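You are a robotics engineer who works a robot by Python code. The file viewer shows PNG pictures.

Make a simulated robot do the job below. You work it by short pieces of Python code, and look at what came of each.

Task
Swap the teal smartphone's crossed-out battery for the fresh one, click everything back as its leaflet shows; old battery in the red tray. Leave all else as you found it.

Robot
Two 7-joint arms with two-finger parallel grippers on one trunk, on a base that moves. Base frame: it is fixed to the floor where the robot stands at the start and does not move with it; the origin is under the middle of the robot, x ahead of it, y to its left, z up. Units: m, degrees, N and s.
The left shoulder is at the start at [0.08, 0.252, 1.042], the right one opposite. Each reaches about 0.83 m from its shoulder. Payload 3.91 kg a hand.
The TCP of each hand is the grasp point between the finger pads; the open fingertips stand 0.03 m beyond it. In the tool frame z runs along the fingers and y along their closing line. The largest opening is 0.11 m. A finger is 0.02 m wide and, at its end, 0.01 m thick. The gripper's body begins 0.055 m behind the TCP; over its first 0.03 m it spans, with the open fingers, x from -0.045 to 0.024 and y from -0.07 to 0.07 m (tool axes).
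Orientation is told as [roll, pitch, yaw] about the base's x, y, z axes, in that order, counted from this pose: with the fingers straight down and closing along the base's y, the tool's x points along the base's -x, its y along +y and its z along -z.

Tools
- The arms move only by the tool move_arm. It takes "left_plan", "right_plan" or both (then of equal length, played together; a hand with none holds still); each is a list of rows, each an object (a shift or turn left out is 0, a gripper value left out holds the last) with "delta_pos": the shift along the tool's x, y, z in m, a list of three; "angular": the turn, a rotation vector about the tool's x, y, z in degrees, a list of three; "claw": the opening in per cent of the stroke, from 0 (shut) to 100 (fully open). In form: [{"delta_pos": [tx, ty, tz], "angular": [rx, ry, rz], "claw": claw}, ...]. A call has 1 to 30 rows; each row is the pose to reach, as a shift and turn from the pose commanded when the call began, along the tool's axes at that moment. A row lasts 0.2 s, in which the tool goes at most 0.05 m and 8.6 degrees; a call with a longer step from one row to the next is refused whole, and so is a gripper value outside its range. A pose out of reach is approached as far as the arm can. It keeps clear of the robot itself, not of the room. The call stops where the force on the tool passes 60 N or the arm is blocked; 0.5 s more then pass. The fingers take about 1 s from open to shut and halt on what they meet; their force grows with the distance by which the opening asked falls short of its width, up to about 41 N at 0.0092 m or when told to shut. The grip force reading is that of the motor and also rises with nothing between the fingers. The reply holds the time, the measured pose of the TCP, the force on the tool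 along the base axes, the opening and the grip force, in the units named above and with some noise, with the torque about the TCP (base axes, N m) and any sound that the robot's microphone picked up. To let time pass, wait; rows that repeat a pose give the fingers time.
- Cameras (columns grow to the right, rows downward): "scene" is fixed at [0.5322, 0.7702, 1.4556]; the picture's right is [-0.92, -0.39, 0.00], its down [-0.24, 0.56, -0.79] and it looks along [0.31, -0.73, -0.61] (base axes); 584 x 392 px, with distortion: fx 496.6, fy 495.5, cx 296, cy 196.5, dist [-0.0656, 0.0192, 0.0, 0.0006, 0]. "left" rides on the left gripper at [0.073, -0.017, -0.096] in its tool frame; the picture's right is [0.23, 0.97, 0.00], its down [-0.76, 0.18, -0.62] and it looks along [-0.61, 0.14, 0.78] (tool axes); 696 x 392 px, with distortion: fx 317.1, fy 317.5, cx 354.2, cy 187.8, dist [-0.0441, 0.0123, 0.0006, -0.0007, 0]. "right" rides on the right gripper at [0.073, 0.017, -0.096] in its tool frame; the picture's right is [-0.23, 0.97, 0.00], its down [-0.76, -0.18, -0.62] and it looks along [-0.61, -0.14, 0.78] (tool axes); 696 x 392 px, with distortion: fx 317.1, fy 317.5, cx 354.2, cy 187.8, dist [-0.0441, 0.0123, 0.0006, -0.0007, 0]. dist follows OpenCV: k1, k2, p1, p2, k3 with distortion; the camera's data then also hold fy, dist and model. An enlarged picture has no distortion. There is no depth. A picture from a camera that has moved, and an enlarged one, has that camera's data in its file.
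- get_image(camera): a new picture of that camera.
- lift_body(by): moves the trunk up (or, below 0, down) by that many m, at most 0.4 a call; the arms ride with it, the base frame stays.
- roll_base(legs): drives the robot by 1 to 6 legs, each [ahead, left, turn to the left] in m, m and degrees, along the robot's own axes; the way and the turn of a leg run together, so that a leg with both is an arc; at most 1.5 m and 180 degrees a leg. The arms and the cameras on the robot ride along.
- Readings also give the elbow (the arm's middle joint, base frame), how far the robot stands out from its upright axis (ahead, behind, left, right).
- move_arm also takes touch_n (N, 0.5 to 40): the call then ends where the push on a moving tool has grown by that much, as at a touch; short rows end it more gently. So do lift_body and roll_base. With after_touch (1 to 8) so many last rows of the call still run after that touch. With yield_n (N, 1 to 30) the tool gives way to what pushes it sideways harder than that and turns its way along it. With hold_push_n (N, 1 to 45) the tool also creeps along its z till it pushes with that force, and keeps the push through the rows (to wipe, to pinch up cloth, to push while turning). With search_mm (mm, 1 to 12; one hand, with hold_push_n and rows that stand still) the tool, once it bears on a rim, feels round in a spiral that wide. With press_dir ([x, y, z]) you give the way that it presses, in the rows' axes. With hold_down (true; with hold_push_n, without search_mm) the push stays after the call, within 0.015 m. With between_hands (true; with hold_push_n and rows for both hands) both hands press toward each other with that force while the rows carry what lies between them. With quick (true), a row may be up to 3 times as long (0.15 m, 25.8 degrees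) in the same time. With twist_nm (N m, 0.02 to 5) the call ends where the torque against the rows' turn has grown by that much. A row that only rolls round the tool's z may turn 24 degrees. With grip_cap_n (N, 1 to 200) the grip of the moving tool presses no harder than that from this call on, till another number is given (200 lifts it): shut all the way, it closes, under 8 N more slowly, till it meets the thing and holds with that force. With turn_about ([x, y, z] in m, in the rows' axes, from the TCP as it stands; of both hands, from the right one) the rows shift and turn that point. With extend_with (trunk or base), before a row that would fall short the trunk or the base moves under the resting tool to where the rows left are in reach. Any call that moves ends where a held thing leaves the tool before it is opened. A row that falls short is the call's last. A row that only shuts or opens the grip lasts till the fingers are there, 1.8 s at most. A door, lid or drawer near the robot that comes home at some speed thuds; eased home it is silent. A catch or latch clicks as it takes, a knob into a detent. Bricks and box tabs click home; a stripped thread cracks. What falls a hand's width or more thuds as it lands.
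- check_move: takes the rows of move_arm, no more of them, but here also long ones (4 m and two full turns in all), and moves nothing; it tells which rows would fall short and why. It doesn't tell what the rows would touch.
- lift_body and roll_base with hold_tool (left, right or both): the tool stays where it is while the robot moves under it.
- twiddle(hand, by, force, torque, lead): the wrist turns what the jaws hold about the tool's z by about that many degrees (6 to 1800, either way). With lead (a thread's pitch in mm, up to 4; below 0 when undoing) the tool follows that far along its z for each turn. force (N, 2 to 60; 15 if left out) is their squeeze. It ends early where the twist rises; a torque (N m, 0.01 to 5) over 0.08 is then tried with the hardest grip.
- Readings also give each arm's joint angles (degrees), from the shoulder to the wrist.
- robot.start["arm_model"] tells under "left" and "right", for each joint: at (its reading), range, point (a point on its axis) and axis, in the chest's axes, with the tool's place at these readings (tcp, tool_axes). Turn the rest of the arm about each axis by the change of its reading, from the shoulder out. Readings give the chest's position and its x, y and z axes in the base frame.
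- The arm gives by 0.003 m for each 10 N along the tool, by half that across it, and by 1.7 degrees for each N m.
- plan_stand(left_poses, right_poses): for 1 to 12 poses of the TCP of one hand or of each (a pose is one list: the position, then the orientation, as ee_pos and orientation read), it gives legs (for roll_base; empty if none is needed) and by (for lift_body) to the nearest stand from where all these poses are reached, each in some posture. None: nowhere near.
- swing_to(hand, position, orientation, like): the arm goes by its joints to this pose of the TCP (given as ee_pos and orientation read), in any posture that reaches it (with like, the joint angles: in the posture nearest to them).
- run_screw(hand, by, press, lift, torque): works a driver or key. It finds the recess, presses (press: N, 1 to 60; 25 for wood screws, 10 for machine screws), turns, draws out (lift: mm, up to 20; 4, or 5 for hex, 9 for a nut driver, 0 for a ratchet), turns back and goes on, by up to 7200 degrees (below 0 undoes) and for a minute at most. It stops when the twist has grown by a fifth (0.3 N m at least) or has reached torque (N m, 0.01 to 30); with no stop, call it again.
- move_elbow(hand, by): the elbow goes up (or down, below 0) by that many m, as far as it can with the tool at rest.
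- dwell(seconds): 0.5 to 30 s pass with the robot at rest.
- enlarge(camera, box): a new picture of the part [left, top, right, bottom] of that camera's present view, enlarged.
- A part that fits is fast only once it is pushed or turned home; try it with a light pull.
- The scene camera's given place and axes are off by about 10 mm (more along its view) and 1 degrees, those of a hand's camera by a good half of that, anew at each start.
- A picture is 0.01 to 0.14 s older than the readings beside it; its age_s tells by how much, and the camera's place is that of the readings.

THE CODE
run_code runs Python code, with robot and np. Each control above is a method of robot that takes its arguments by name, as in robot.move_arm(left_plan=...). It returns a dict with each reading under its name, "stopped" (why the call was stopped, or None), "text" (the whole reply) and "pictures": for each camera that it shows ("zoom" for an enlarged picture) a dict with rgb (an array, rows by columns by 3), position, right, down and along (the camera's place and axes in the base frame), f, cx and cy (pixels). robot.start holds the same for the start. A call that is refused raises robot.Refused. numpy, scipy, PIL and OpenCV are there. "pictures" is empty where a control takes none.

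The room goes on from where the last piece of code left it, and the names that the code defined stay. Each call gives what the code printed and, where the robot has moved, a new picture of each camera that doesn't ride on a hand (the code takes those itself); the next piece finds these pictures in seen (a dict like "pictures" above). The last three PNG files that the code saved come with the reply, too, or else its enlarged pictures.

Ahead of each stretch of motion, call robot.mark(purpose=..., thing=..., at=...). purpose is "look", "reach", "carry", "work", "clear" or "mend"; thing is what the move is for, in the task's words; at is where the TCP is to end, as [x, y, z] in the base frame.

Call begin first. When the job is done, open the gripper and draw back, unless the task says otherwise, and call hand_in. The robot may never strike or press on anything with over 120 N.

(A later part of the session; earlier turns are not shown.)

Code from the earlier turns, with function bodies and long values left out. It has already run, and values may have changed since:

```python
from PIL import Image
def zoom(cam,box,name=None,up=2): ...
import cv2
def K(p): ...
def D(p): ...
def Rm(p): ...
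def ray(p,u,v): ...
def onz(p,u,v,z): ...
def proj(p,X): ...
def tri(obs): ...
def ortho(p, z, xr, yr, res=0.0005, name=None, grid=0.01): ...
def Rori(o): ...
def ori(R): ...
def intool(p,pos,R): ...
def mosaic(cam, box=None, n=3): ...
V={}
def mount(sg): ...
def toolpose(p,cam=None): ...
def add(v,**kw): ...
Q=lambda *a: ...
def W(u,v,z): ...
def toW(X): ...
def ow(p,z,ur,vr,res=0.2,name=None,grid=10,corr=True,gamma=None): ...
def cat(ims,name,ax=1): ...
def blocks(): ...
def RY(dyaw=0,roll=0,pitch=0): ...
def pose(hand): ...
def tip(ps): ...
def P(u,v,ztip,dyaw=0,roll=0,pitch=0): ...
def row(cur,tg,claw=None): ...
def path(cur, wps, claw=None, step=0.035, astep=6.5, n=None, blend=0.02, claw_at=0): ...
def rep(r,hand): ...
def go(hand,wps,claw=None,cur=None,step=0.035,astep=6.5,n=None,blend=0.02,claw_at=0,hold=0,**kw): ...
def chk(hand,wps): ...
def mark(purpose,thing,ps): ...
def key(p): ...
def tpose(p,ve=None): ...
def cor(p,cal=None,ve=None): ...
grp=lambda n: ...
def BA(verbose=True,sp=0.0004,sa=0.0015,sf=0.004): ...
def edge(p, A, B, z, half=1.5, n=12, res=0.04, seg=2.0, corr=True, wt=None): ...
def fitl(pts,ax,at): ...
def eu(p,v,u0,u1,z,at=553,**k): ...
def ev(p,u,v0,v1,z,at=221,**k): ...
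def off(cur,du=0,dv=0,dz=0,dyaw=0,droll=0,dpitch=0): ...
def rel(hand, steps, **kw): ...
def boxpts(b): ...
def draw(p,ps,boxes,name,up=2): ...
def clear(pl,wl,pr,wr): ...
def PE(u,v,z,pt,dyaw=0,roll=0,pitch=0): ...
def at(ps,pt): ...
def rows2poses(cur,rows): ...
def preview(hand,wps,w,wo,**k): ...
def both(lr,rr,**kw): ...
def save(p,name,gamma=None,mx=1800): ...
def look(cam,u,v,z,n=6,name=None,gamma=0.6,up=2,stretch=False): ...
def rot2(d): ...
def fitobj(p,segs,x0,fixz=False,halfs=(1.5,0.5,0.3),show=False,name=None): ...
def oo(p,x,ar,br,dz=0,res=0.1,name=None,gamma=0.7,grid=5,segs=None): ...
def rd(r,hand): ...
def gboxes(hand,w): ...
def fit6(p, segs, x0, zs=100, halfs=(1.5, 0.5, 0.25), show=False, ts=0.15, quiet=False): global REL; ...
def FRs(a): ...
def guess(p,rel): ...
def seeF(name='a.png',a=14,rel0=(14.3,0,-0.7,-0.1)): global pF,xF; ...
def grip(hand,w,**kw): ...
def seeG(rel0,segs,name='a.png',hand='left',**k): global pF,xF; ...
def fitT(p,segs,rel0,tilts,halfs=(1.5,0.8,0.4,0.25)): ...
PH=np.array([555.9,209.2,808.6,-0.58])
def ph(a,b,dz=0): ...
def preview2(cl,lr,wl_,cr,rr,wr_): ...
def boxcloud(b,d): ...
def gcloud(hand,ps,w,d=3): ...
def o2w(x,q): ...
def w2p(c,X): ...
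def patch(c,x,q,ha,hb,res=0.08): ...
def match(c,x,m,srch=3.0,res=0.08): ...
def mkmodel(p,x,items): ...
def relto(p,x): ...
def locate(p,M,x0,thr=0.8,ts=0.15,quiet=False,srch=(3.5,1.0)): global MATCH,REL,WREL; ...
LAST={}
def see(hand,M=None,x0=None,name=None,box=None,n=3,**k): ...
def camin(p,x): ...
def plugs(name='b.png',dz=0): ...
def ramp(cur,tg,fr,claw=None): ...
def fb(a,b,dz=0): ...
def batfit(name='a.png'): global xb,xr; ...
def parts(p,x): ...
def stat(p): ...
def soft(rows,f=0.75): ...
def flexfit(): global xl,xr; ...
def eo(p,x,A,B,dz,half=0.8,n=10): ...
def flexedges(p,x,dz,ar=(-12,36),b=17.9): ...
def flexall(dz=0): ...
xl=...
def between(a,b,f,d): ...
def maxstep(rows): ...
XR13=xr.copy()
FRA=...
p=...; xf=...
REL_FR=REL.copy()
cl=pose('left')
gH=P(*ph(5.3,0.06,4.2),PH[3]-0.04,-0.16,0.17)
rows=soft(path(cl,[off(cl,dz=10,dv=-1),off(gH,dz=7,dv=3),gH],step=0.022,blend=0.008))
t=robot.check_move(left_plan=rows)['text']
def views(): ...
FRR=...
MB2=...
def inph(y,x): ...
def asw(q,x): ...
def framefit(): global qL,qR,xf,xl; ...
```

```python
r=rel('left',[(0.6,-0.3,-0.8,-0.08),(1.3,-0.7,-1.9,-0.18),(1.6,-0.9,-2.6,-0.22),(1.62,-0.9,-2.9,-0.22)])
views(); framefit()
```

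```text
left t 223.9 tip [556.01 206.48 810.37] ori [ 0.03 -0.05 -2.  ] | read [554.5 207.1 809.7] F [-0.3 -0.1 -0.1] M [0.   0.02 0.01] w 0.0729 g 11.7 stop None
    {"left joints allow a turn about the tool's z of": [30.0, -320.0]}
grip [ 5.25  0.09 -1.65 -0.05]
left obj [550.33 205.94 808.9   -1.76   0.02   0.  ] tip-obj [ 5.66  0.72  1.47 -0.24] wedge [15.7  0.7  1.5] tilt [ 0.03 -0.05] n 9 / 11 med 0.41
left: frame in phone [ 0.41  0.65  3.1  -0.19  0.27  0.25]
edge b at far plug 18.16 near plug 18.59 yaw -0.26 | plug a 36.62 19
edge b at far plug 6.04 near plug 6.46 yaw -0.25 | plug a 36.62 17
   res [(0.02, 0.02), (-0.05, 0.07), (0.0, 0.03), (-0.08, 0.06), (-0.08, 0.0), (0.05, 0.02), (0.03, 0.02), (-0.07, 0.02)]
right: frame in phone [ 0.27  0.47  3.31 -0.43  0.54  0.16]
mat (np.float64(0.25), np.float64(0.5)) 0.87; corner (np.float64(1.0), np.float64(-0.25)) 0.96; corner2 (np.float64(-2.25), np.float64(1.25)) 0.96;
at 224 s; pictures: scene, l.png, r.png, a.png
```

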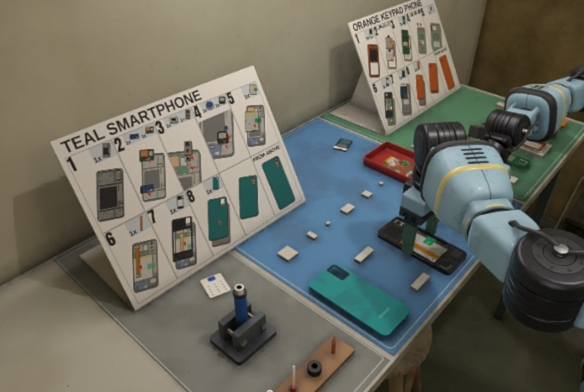

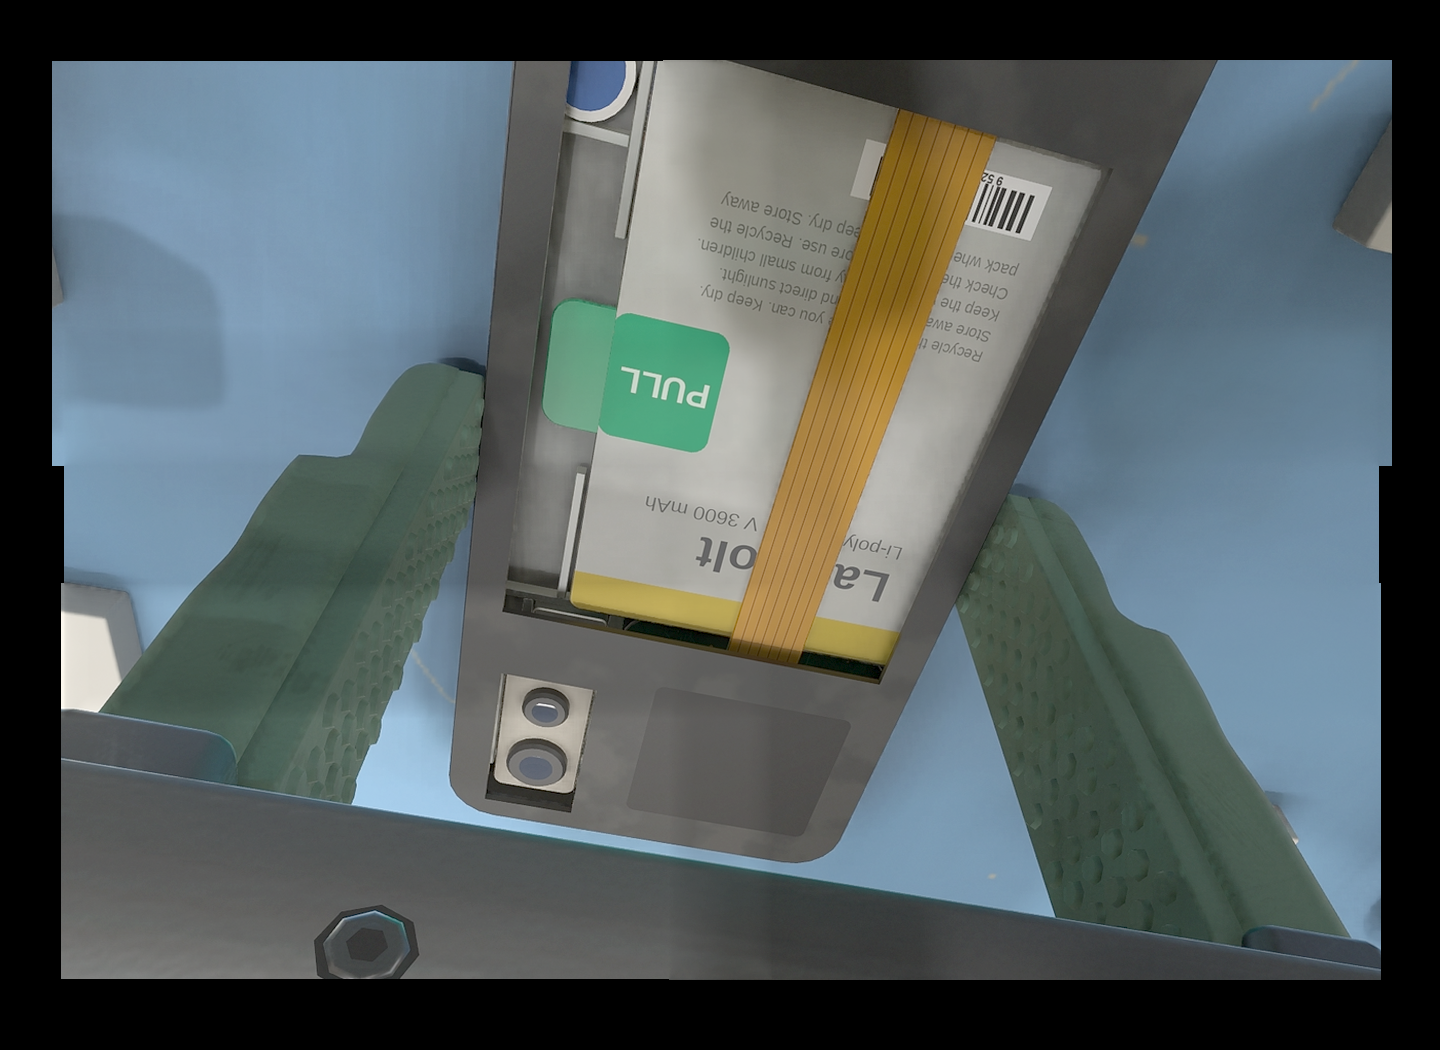

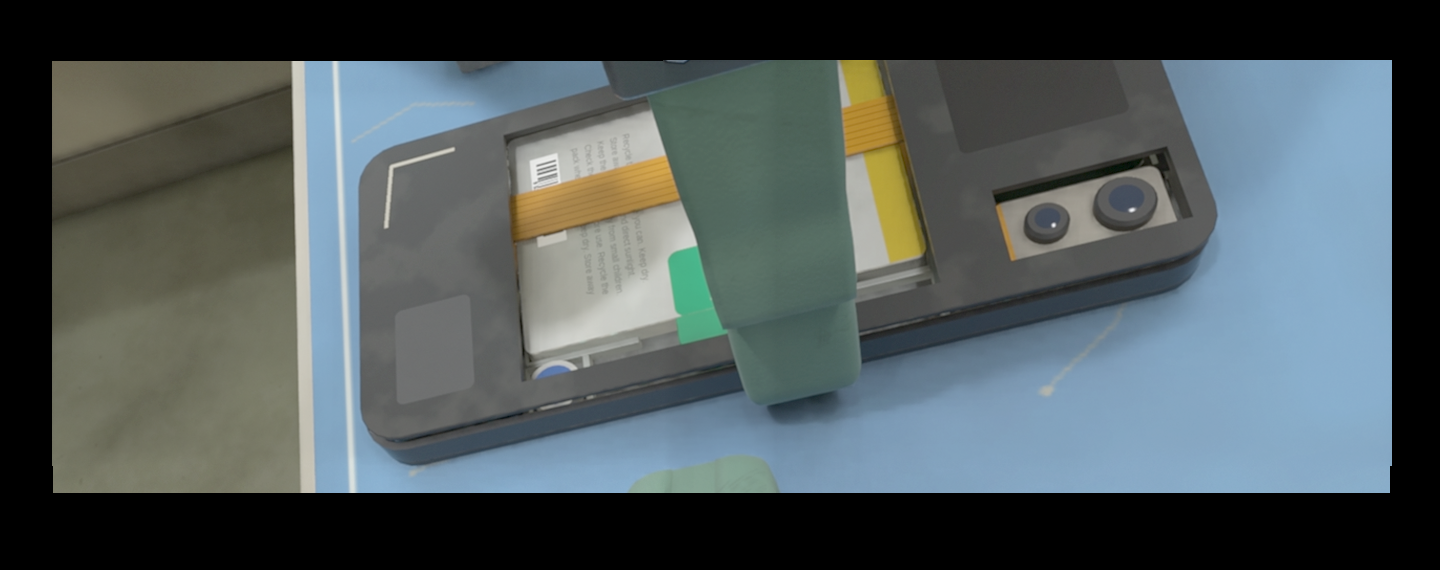

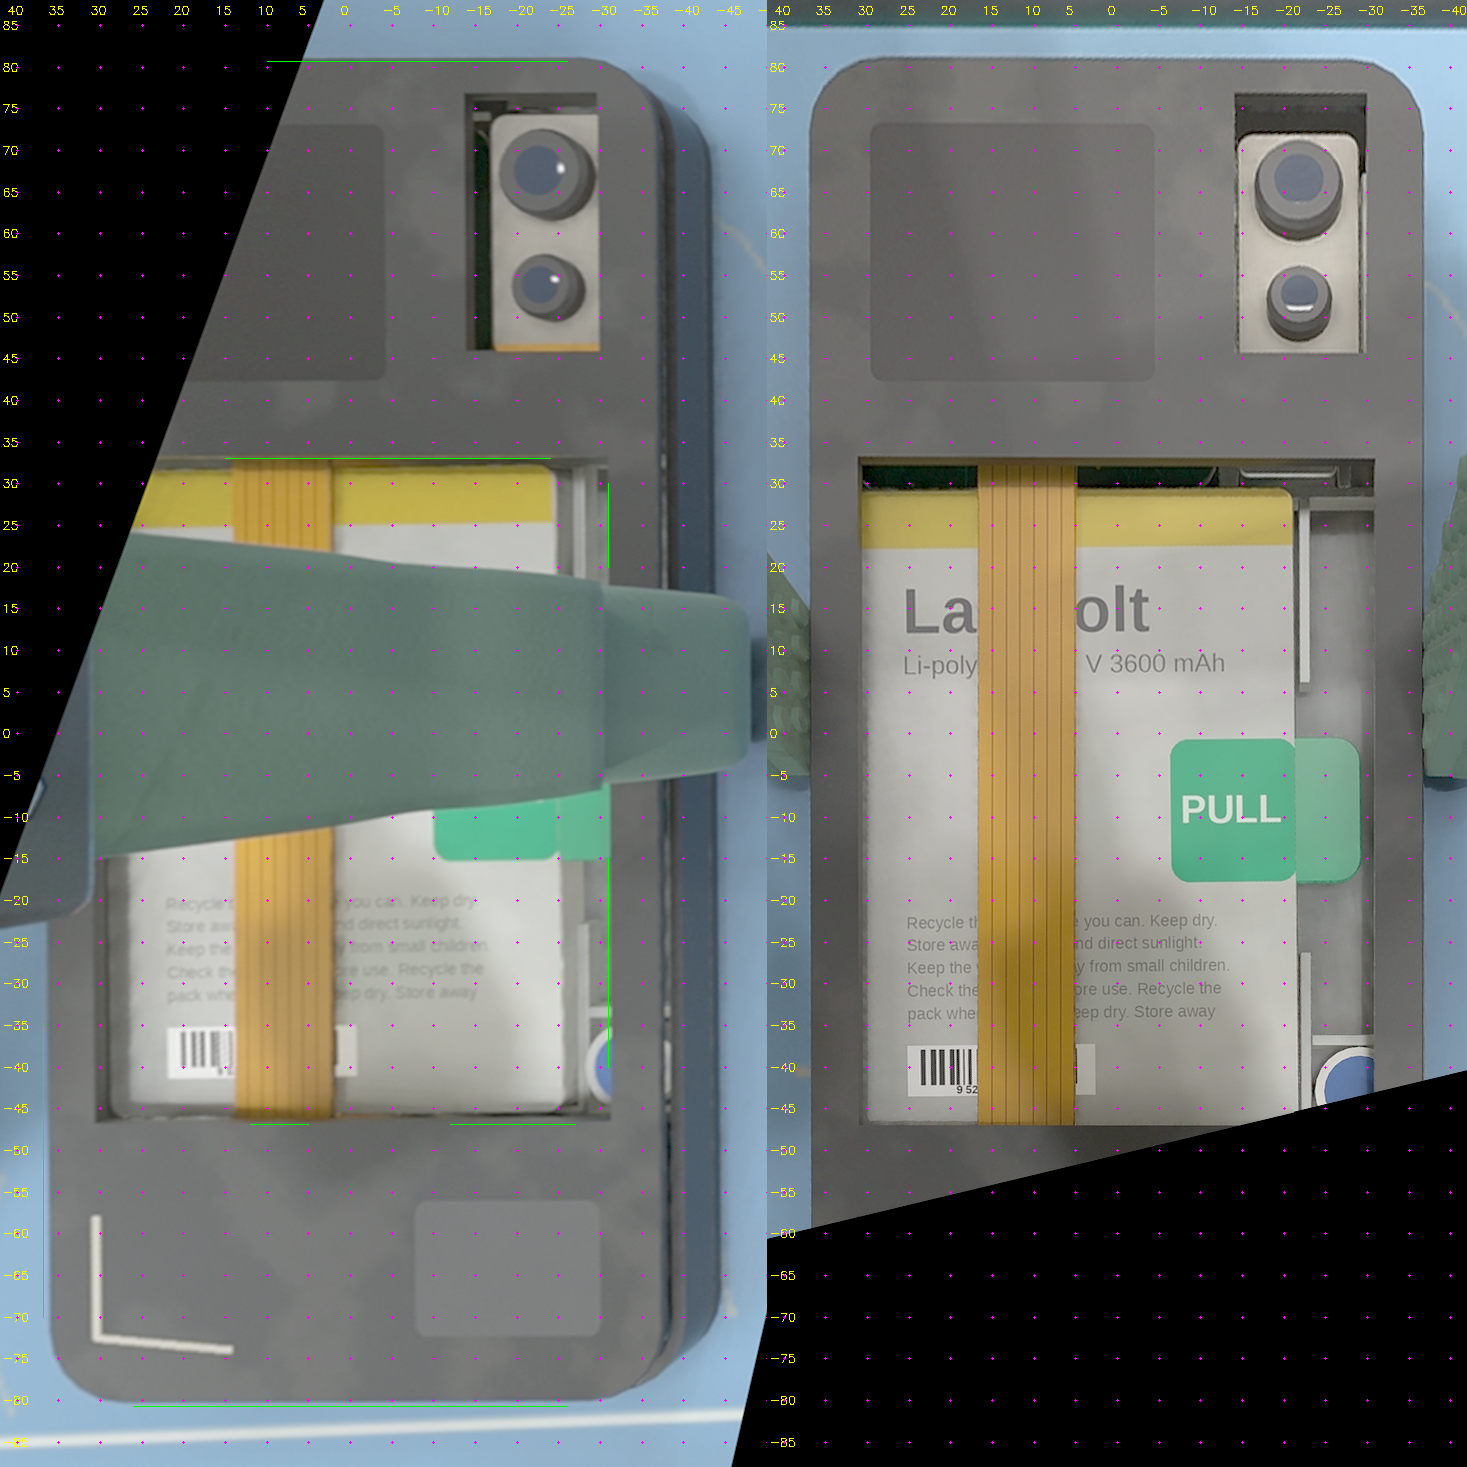

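```python
r=rel('left',[(-0.15,-0.3,-0.5,0.1),(-0.25,-0.45,-1.2,0.2),(-0.25,-0.45,-1.9,0.2),(-0.25,-0.45,-2.3,0.2)])
views(); framefit()
```

```text
left t 224.9 tip [555.69 207.72 809.42] ori [-0.02 -0.02 -2.12] | read [554.5 207.7 810. ] F [-0.8  0.1  4.1] M [0.04 0.07 0.02] w 0.0729 g 11.3 stop None
    {"left joints allow a turn about the tool's z of": [30.0, -320.0]}
grip [ 5.28  0.08 -1.67 -0.01]
left obj [550.11 207.04 808.8   -1.92   0.01   0.  ] tip-obj [ 5.55  0.86  0.61 -0.2 ] wedge [15.6  0.8  0.6] tilt [-0.02 -0.02] n 9 / 11 med 0.28
left: frame in phone [ 0.27  0.8   2.26 -0.18  0.26  0.17]
edge b at far plug 18.14 near plug 18.61 yaw -0.28 | plug a 38.00 20
edge b at far plug 6.02 near plug 6.46 yaw -0.26 | plug a 38.00 17
   res [(-0.0, 0.03), (-0.01, 0.07), (-0.0, 0.01), (0.02, 0.07), (0.01, 0.0), (0.14, 0.11), (0.02, 0.01), (-0.04, 0.03)]
right: frame in phone [ 0.47  0.61  2.27 -0.28  0.34  0.08]
mat (np.float64(0.75), np.float64(0.75)) 0.88; corner (np.float64(1.75), np.float64(-0.25)) 0.96; corner2 (np.float64(-2.0), np.float64(1.5)) 0.97;
at 225 s; pictures: scene, l.png, r.png, a.png
```

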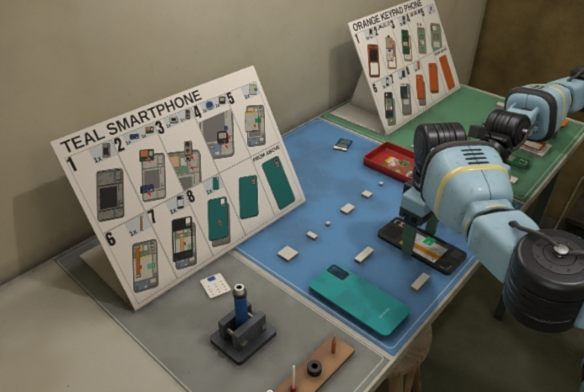

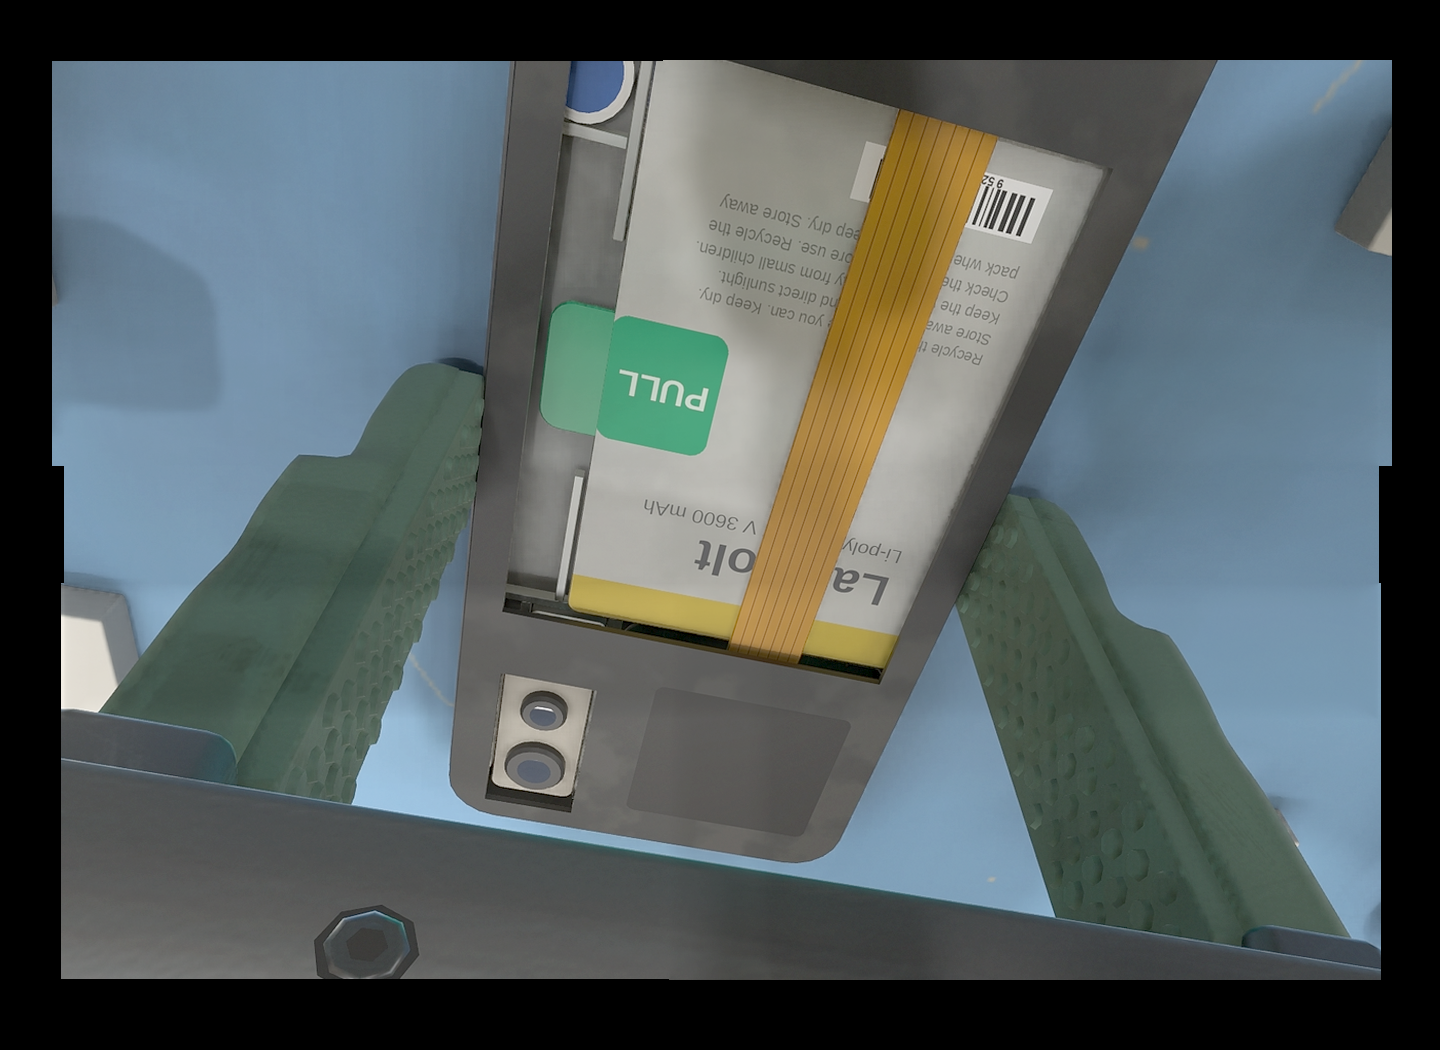

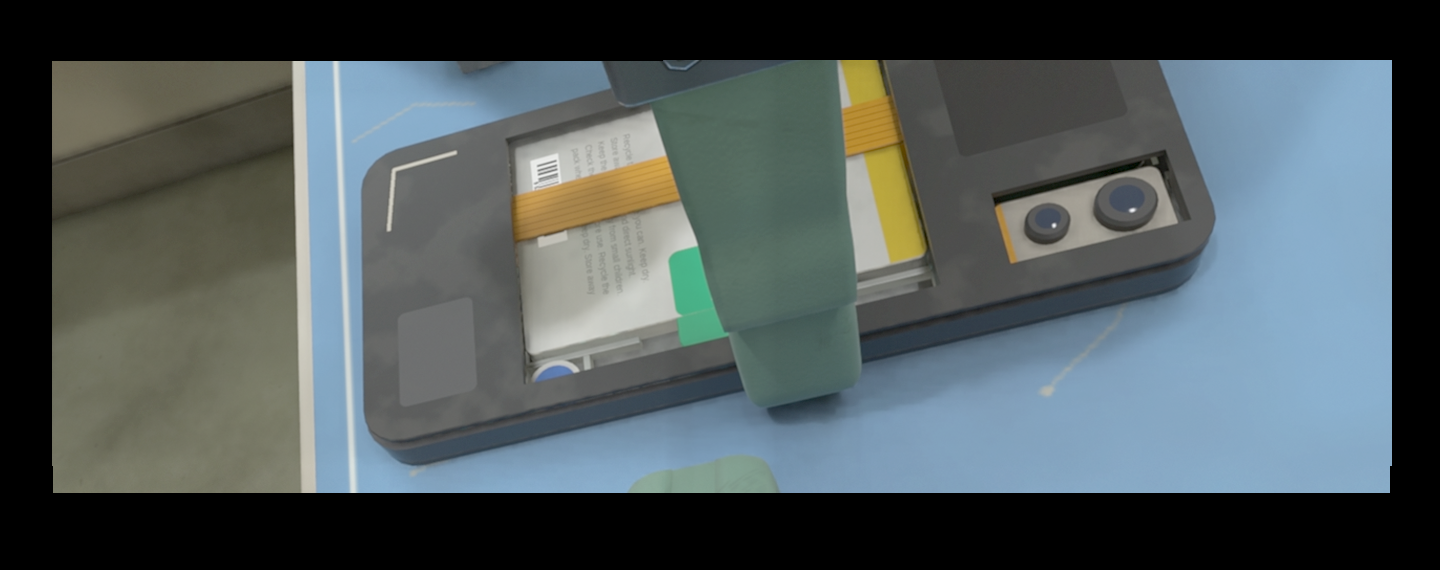

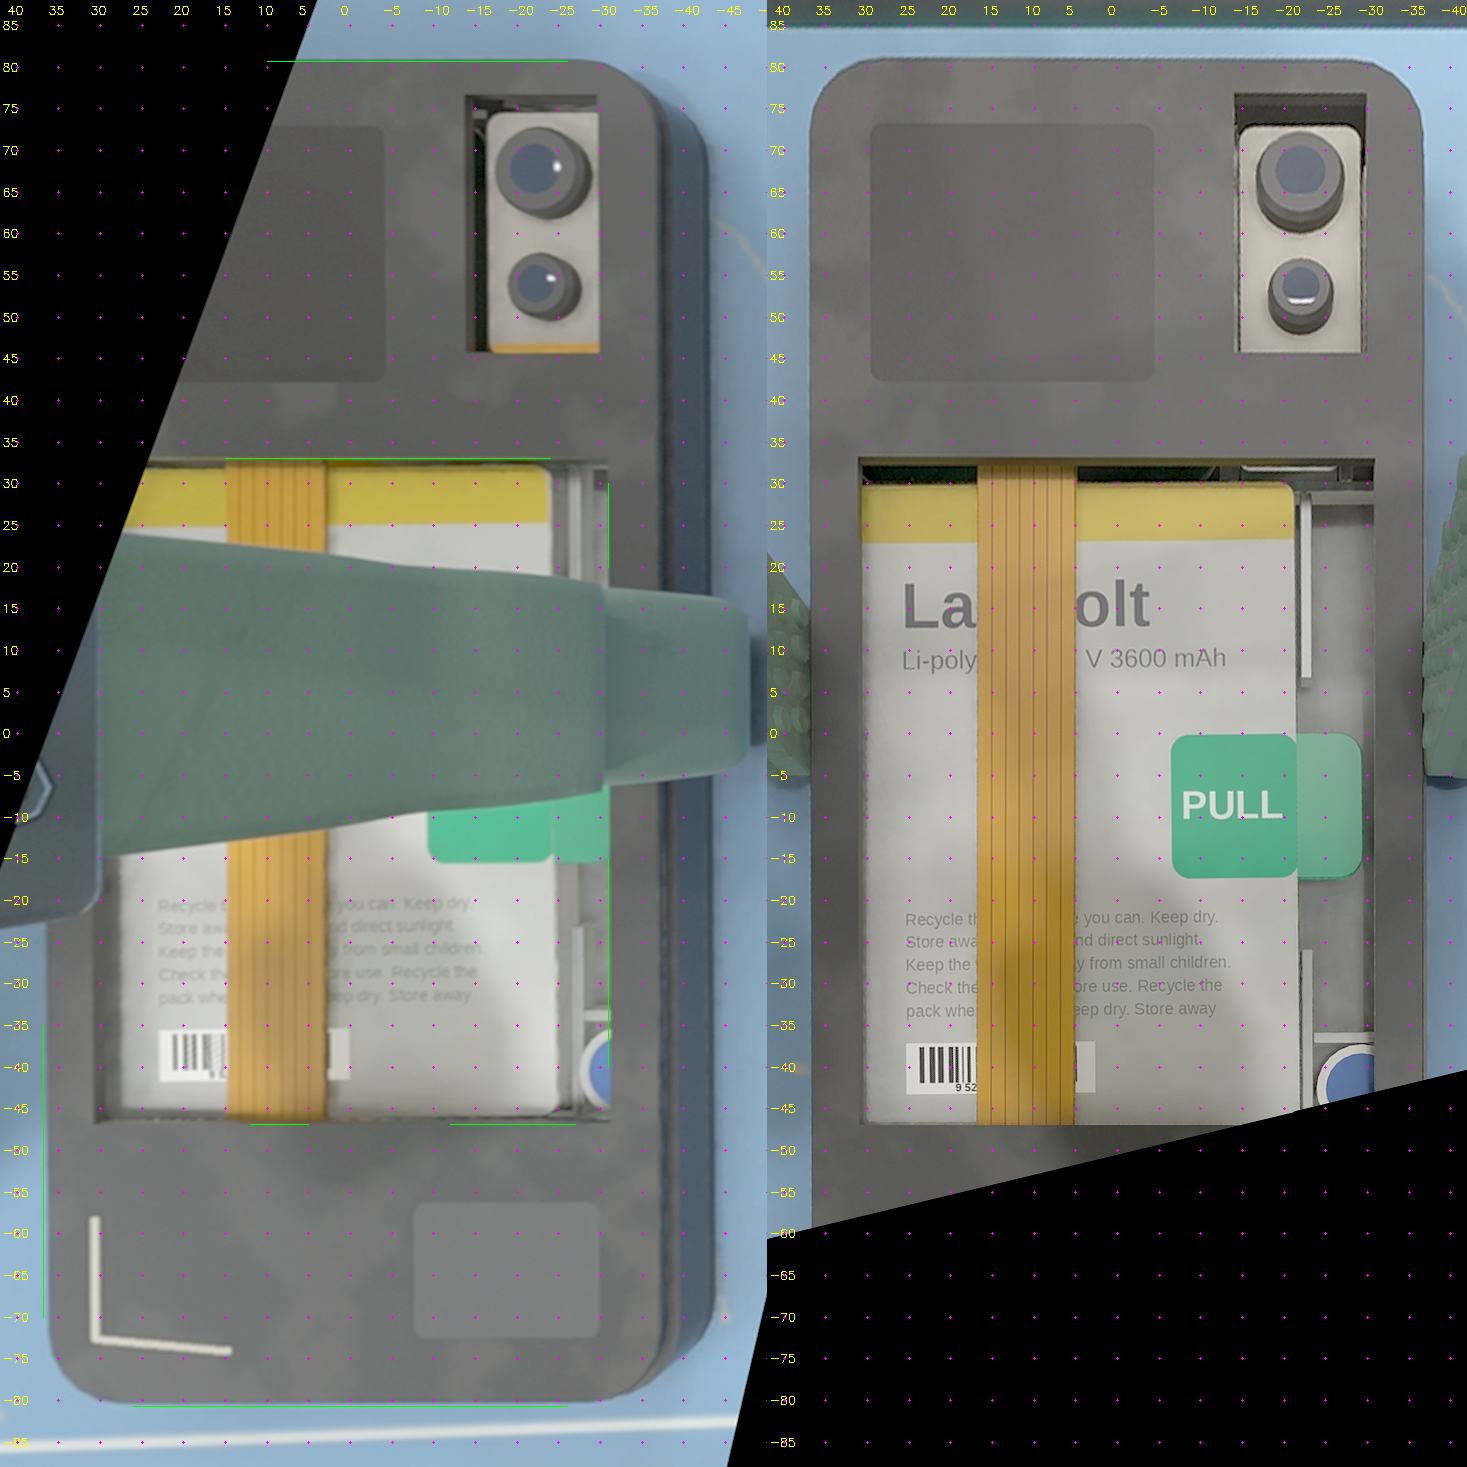

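```python
p=V['lF']; print(tip(toolpose(p)))
FRs0=[(-44,36.8,-20,36.8,0),(36,36.8,66,36.8,0),(-34,-36.8,-14,-36.8,0),(33.05,-29,33.05,3,0),(33.05,19,33.05,29,0),(-46.9,0,-46.9,29,0)]
x0=fit6(p,FRs0[:5],[555.9,208,809.9,-0.6],halfs=(3,1,0.4,0.25),ts=0.05,show=True)
a=oo(p,x0,(-50,85),(-42,42),0,0.1,gamma=0.5); b=oo(LAST['left'],xf,(-50,85),(-42,42),0,0.1,gamma=0.5)
Image.fromarray(np.hstack([a,b])).save('a.png')
flexedges(p,x0,-1.35,ar=(-40,28)); flexedges(LAST['left'],xf,-2.2,ar=(-40,28))
q=look('right',*ph(5,-37,0),n=9,name='b.png',gamma=0.45)
q=look('right',*ph(-70,-33,0),n=9,name='c.png',gamma=0.45)
```

```text
[554.801  207.3917 809.5656]
   res [(0.0, 0.01), (-0.0, 0.01), (0.0, 0.01), (-0.0, 0.01), (-0.02, 0.01)]
obj [554.33 207.32 810.03  -0.54   0.     0.31]  tip-obj [ 0.47  0.08 -0.47 -0.05] tilt [ 0.04 -0.2 ] mad 0.003
edge b at far plug 17.91 near plug 18.05 yaw -0.09 | plug a 37.34 18
edge b at far plug 17.46 near plug 17.60 yaw -0.09 | plug a 37.66 17
at 225 s; pictures: a.png, b.png, c.png
```

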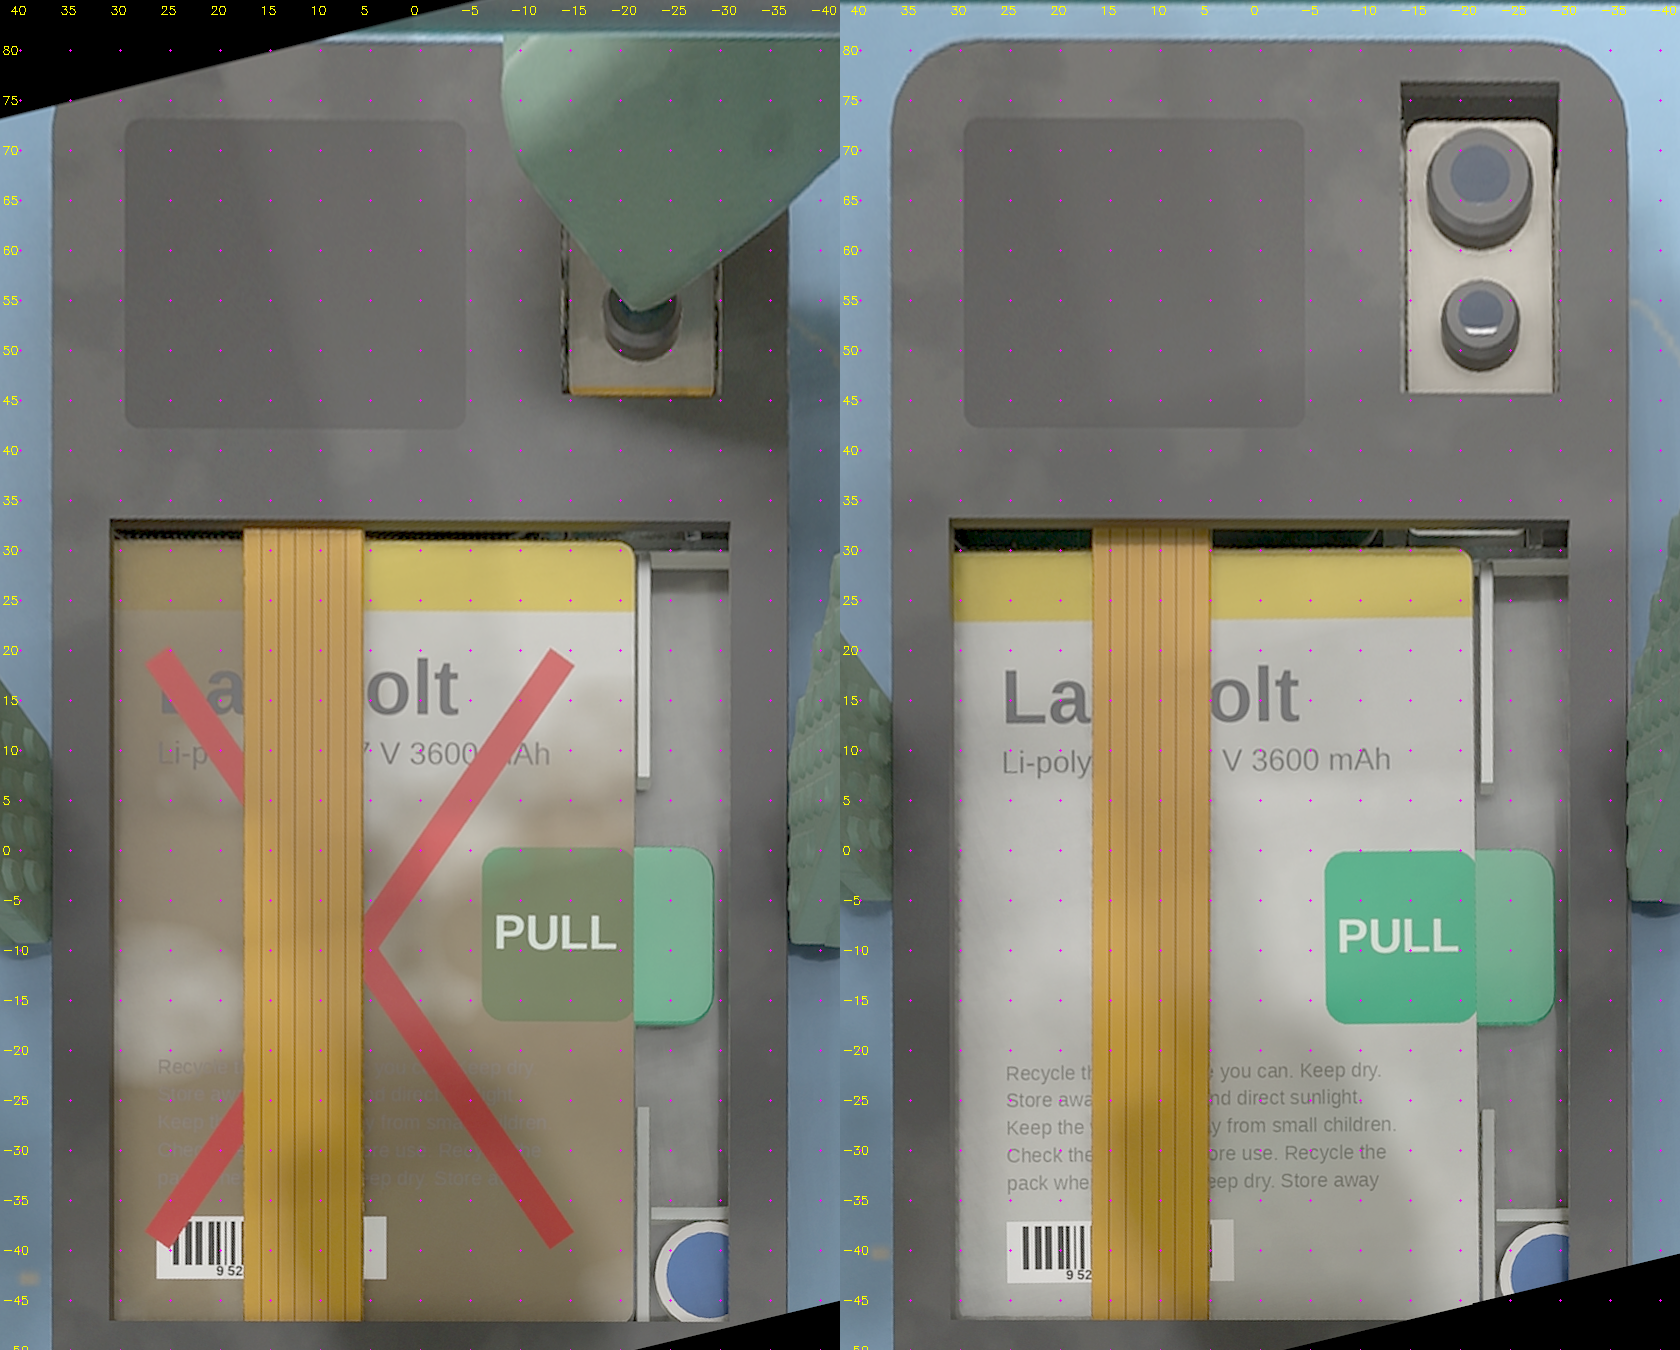

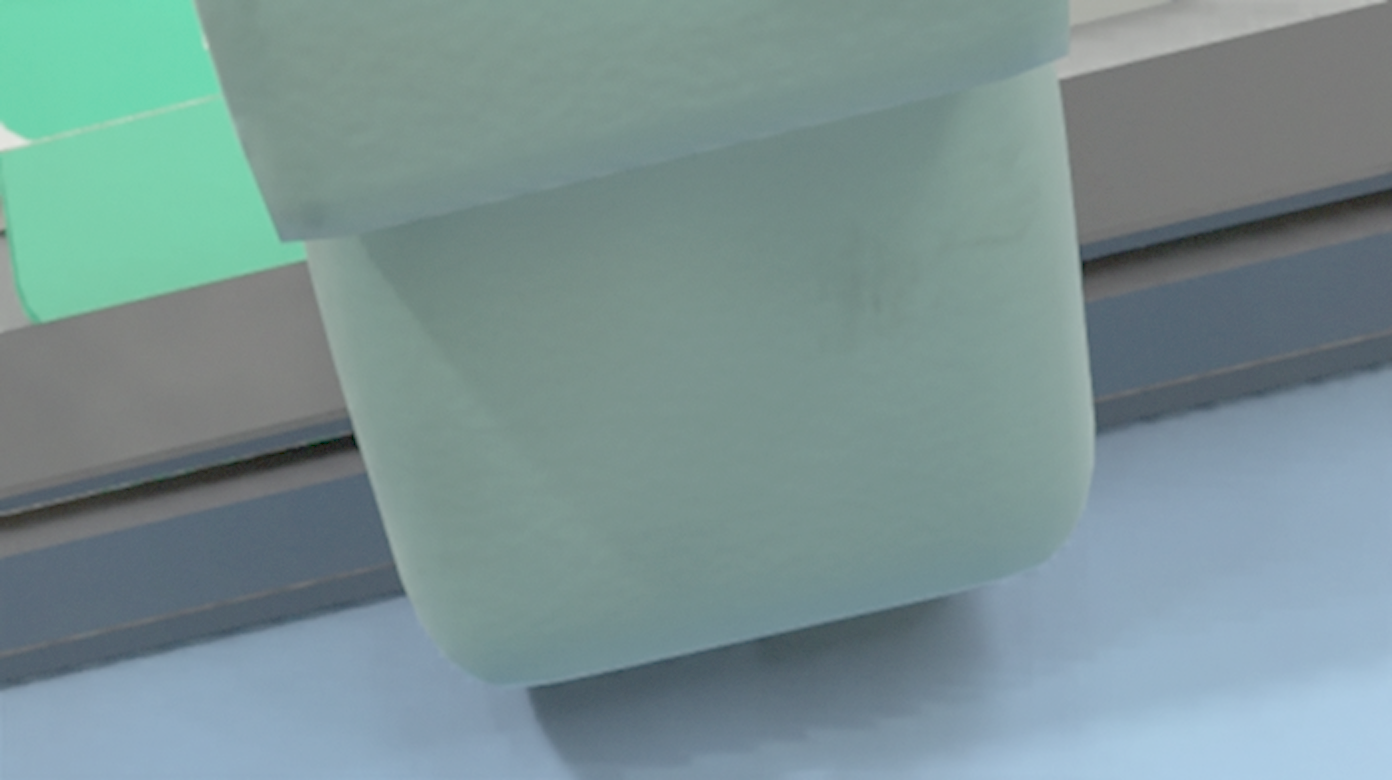

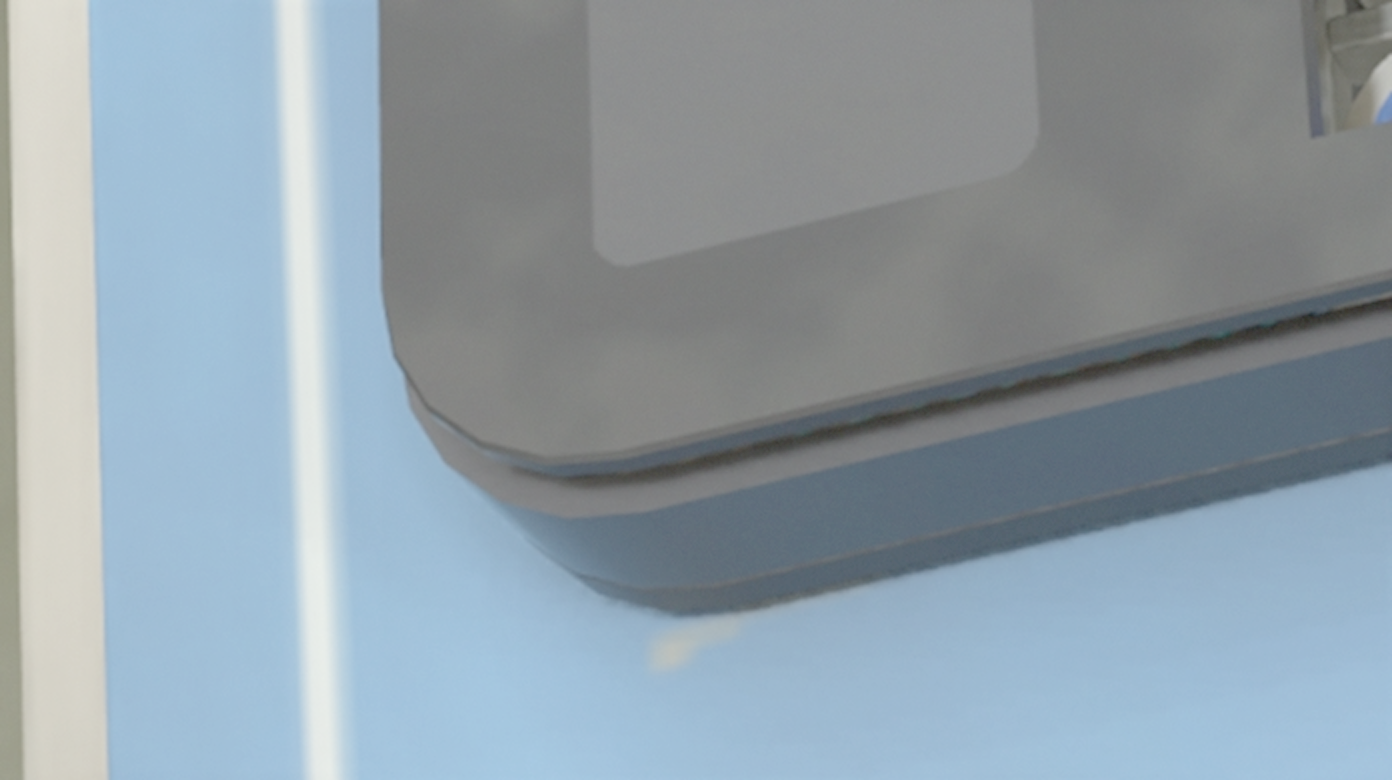

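```python
r=rel('left',[(0,0,0.9,0),(-0.1,-0.3,1.4,0),(-0.15,-0.45,1.5,0)])
views(); framefit(); flexedges(LAST['left'],xf,-qL[2],ar=(-40,28))
e=np.array([qL[0]-0.1,qL[1]-0.33,qL[3]+0.18]); print('offset',e.round(2))
if abs(e[0])<0.55 and abs(e[1])<0.5 and abs(e[2])<0.35 and qL[2]<3.3:
    mark('clear','inner frame',pose('left'))
    r=grip('left',77)
    views(); framefit(); flexedges(LAST['left'],xf,-qL[2],ar=(-40,28))
```

```text
left t 225.8 tip [556.75 207.48 809.71] ori [ 0.05  0.08 -1.56] | read [555.2 207.7 808.9] F [ 0.1 -0.1  0.3] M [-0.01 -0.    0.01] w 0.0729 g 11.3 stop None
    {"left joints allow a turn about the tool's z of": [30.0, -320.0]}
grip [ 5.24  0.07 -1.62 -0.04]
left obj [550.85 207.53 809.05  -1.9    0.02   0.  ] tip-obj [5.9  0.14 0.66 0.34] wedge [15.9  0.2  0.6] tilt [0.05 0.08] n 9 / 11 med 0.37
left: frame in phone [0.66 0.04 2.26 0.37 0.16 0.26]
edge b at far plug 18.14 near plug 18.60 yaw -0.27 | plug a 37.62 20
edge b at far plug 6.03 near plug 6.44 yaw -0.25 | plug a 37.62 17
   res [(-0.01, 0.02), (0.0, 0.08), (-0.0, 0.01), (0.02, 0.05), (0.03, 0.0), (-0.02, 0.12), (0.01, 0.01), (-0.01, 0.0)]
right: frame in phone [ 0.85 -0.27  2.42  0.26  0.2   0.07]
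mat (np.float64(0.5), np.float64(1.0)) 0.86; corner (np.float64(-0.25), np.float64(-2.0)) 0.94; corner2 (np.float64(-1.75), np.float64(1.5)) 0.97; 
edge b at far plug 17.85 near plug 18.90 yaw -0.62 | plug a 38.16 20
offset [ 0.56 -0.29  0.55]
at 226 s; pictures: scene, l.png, r.png, a.png
```

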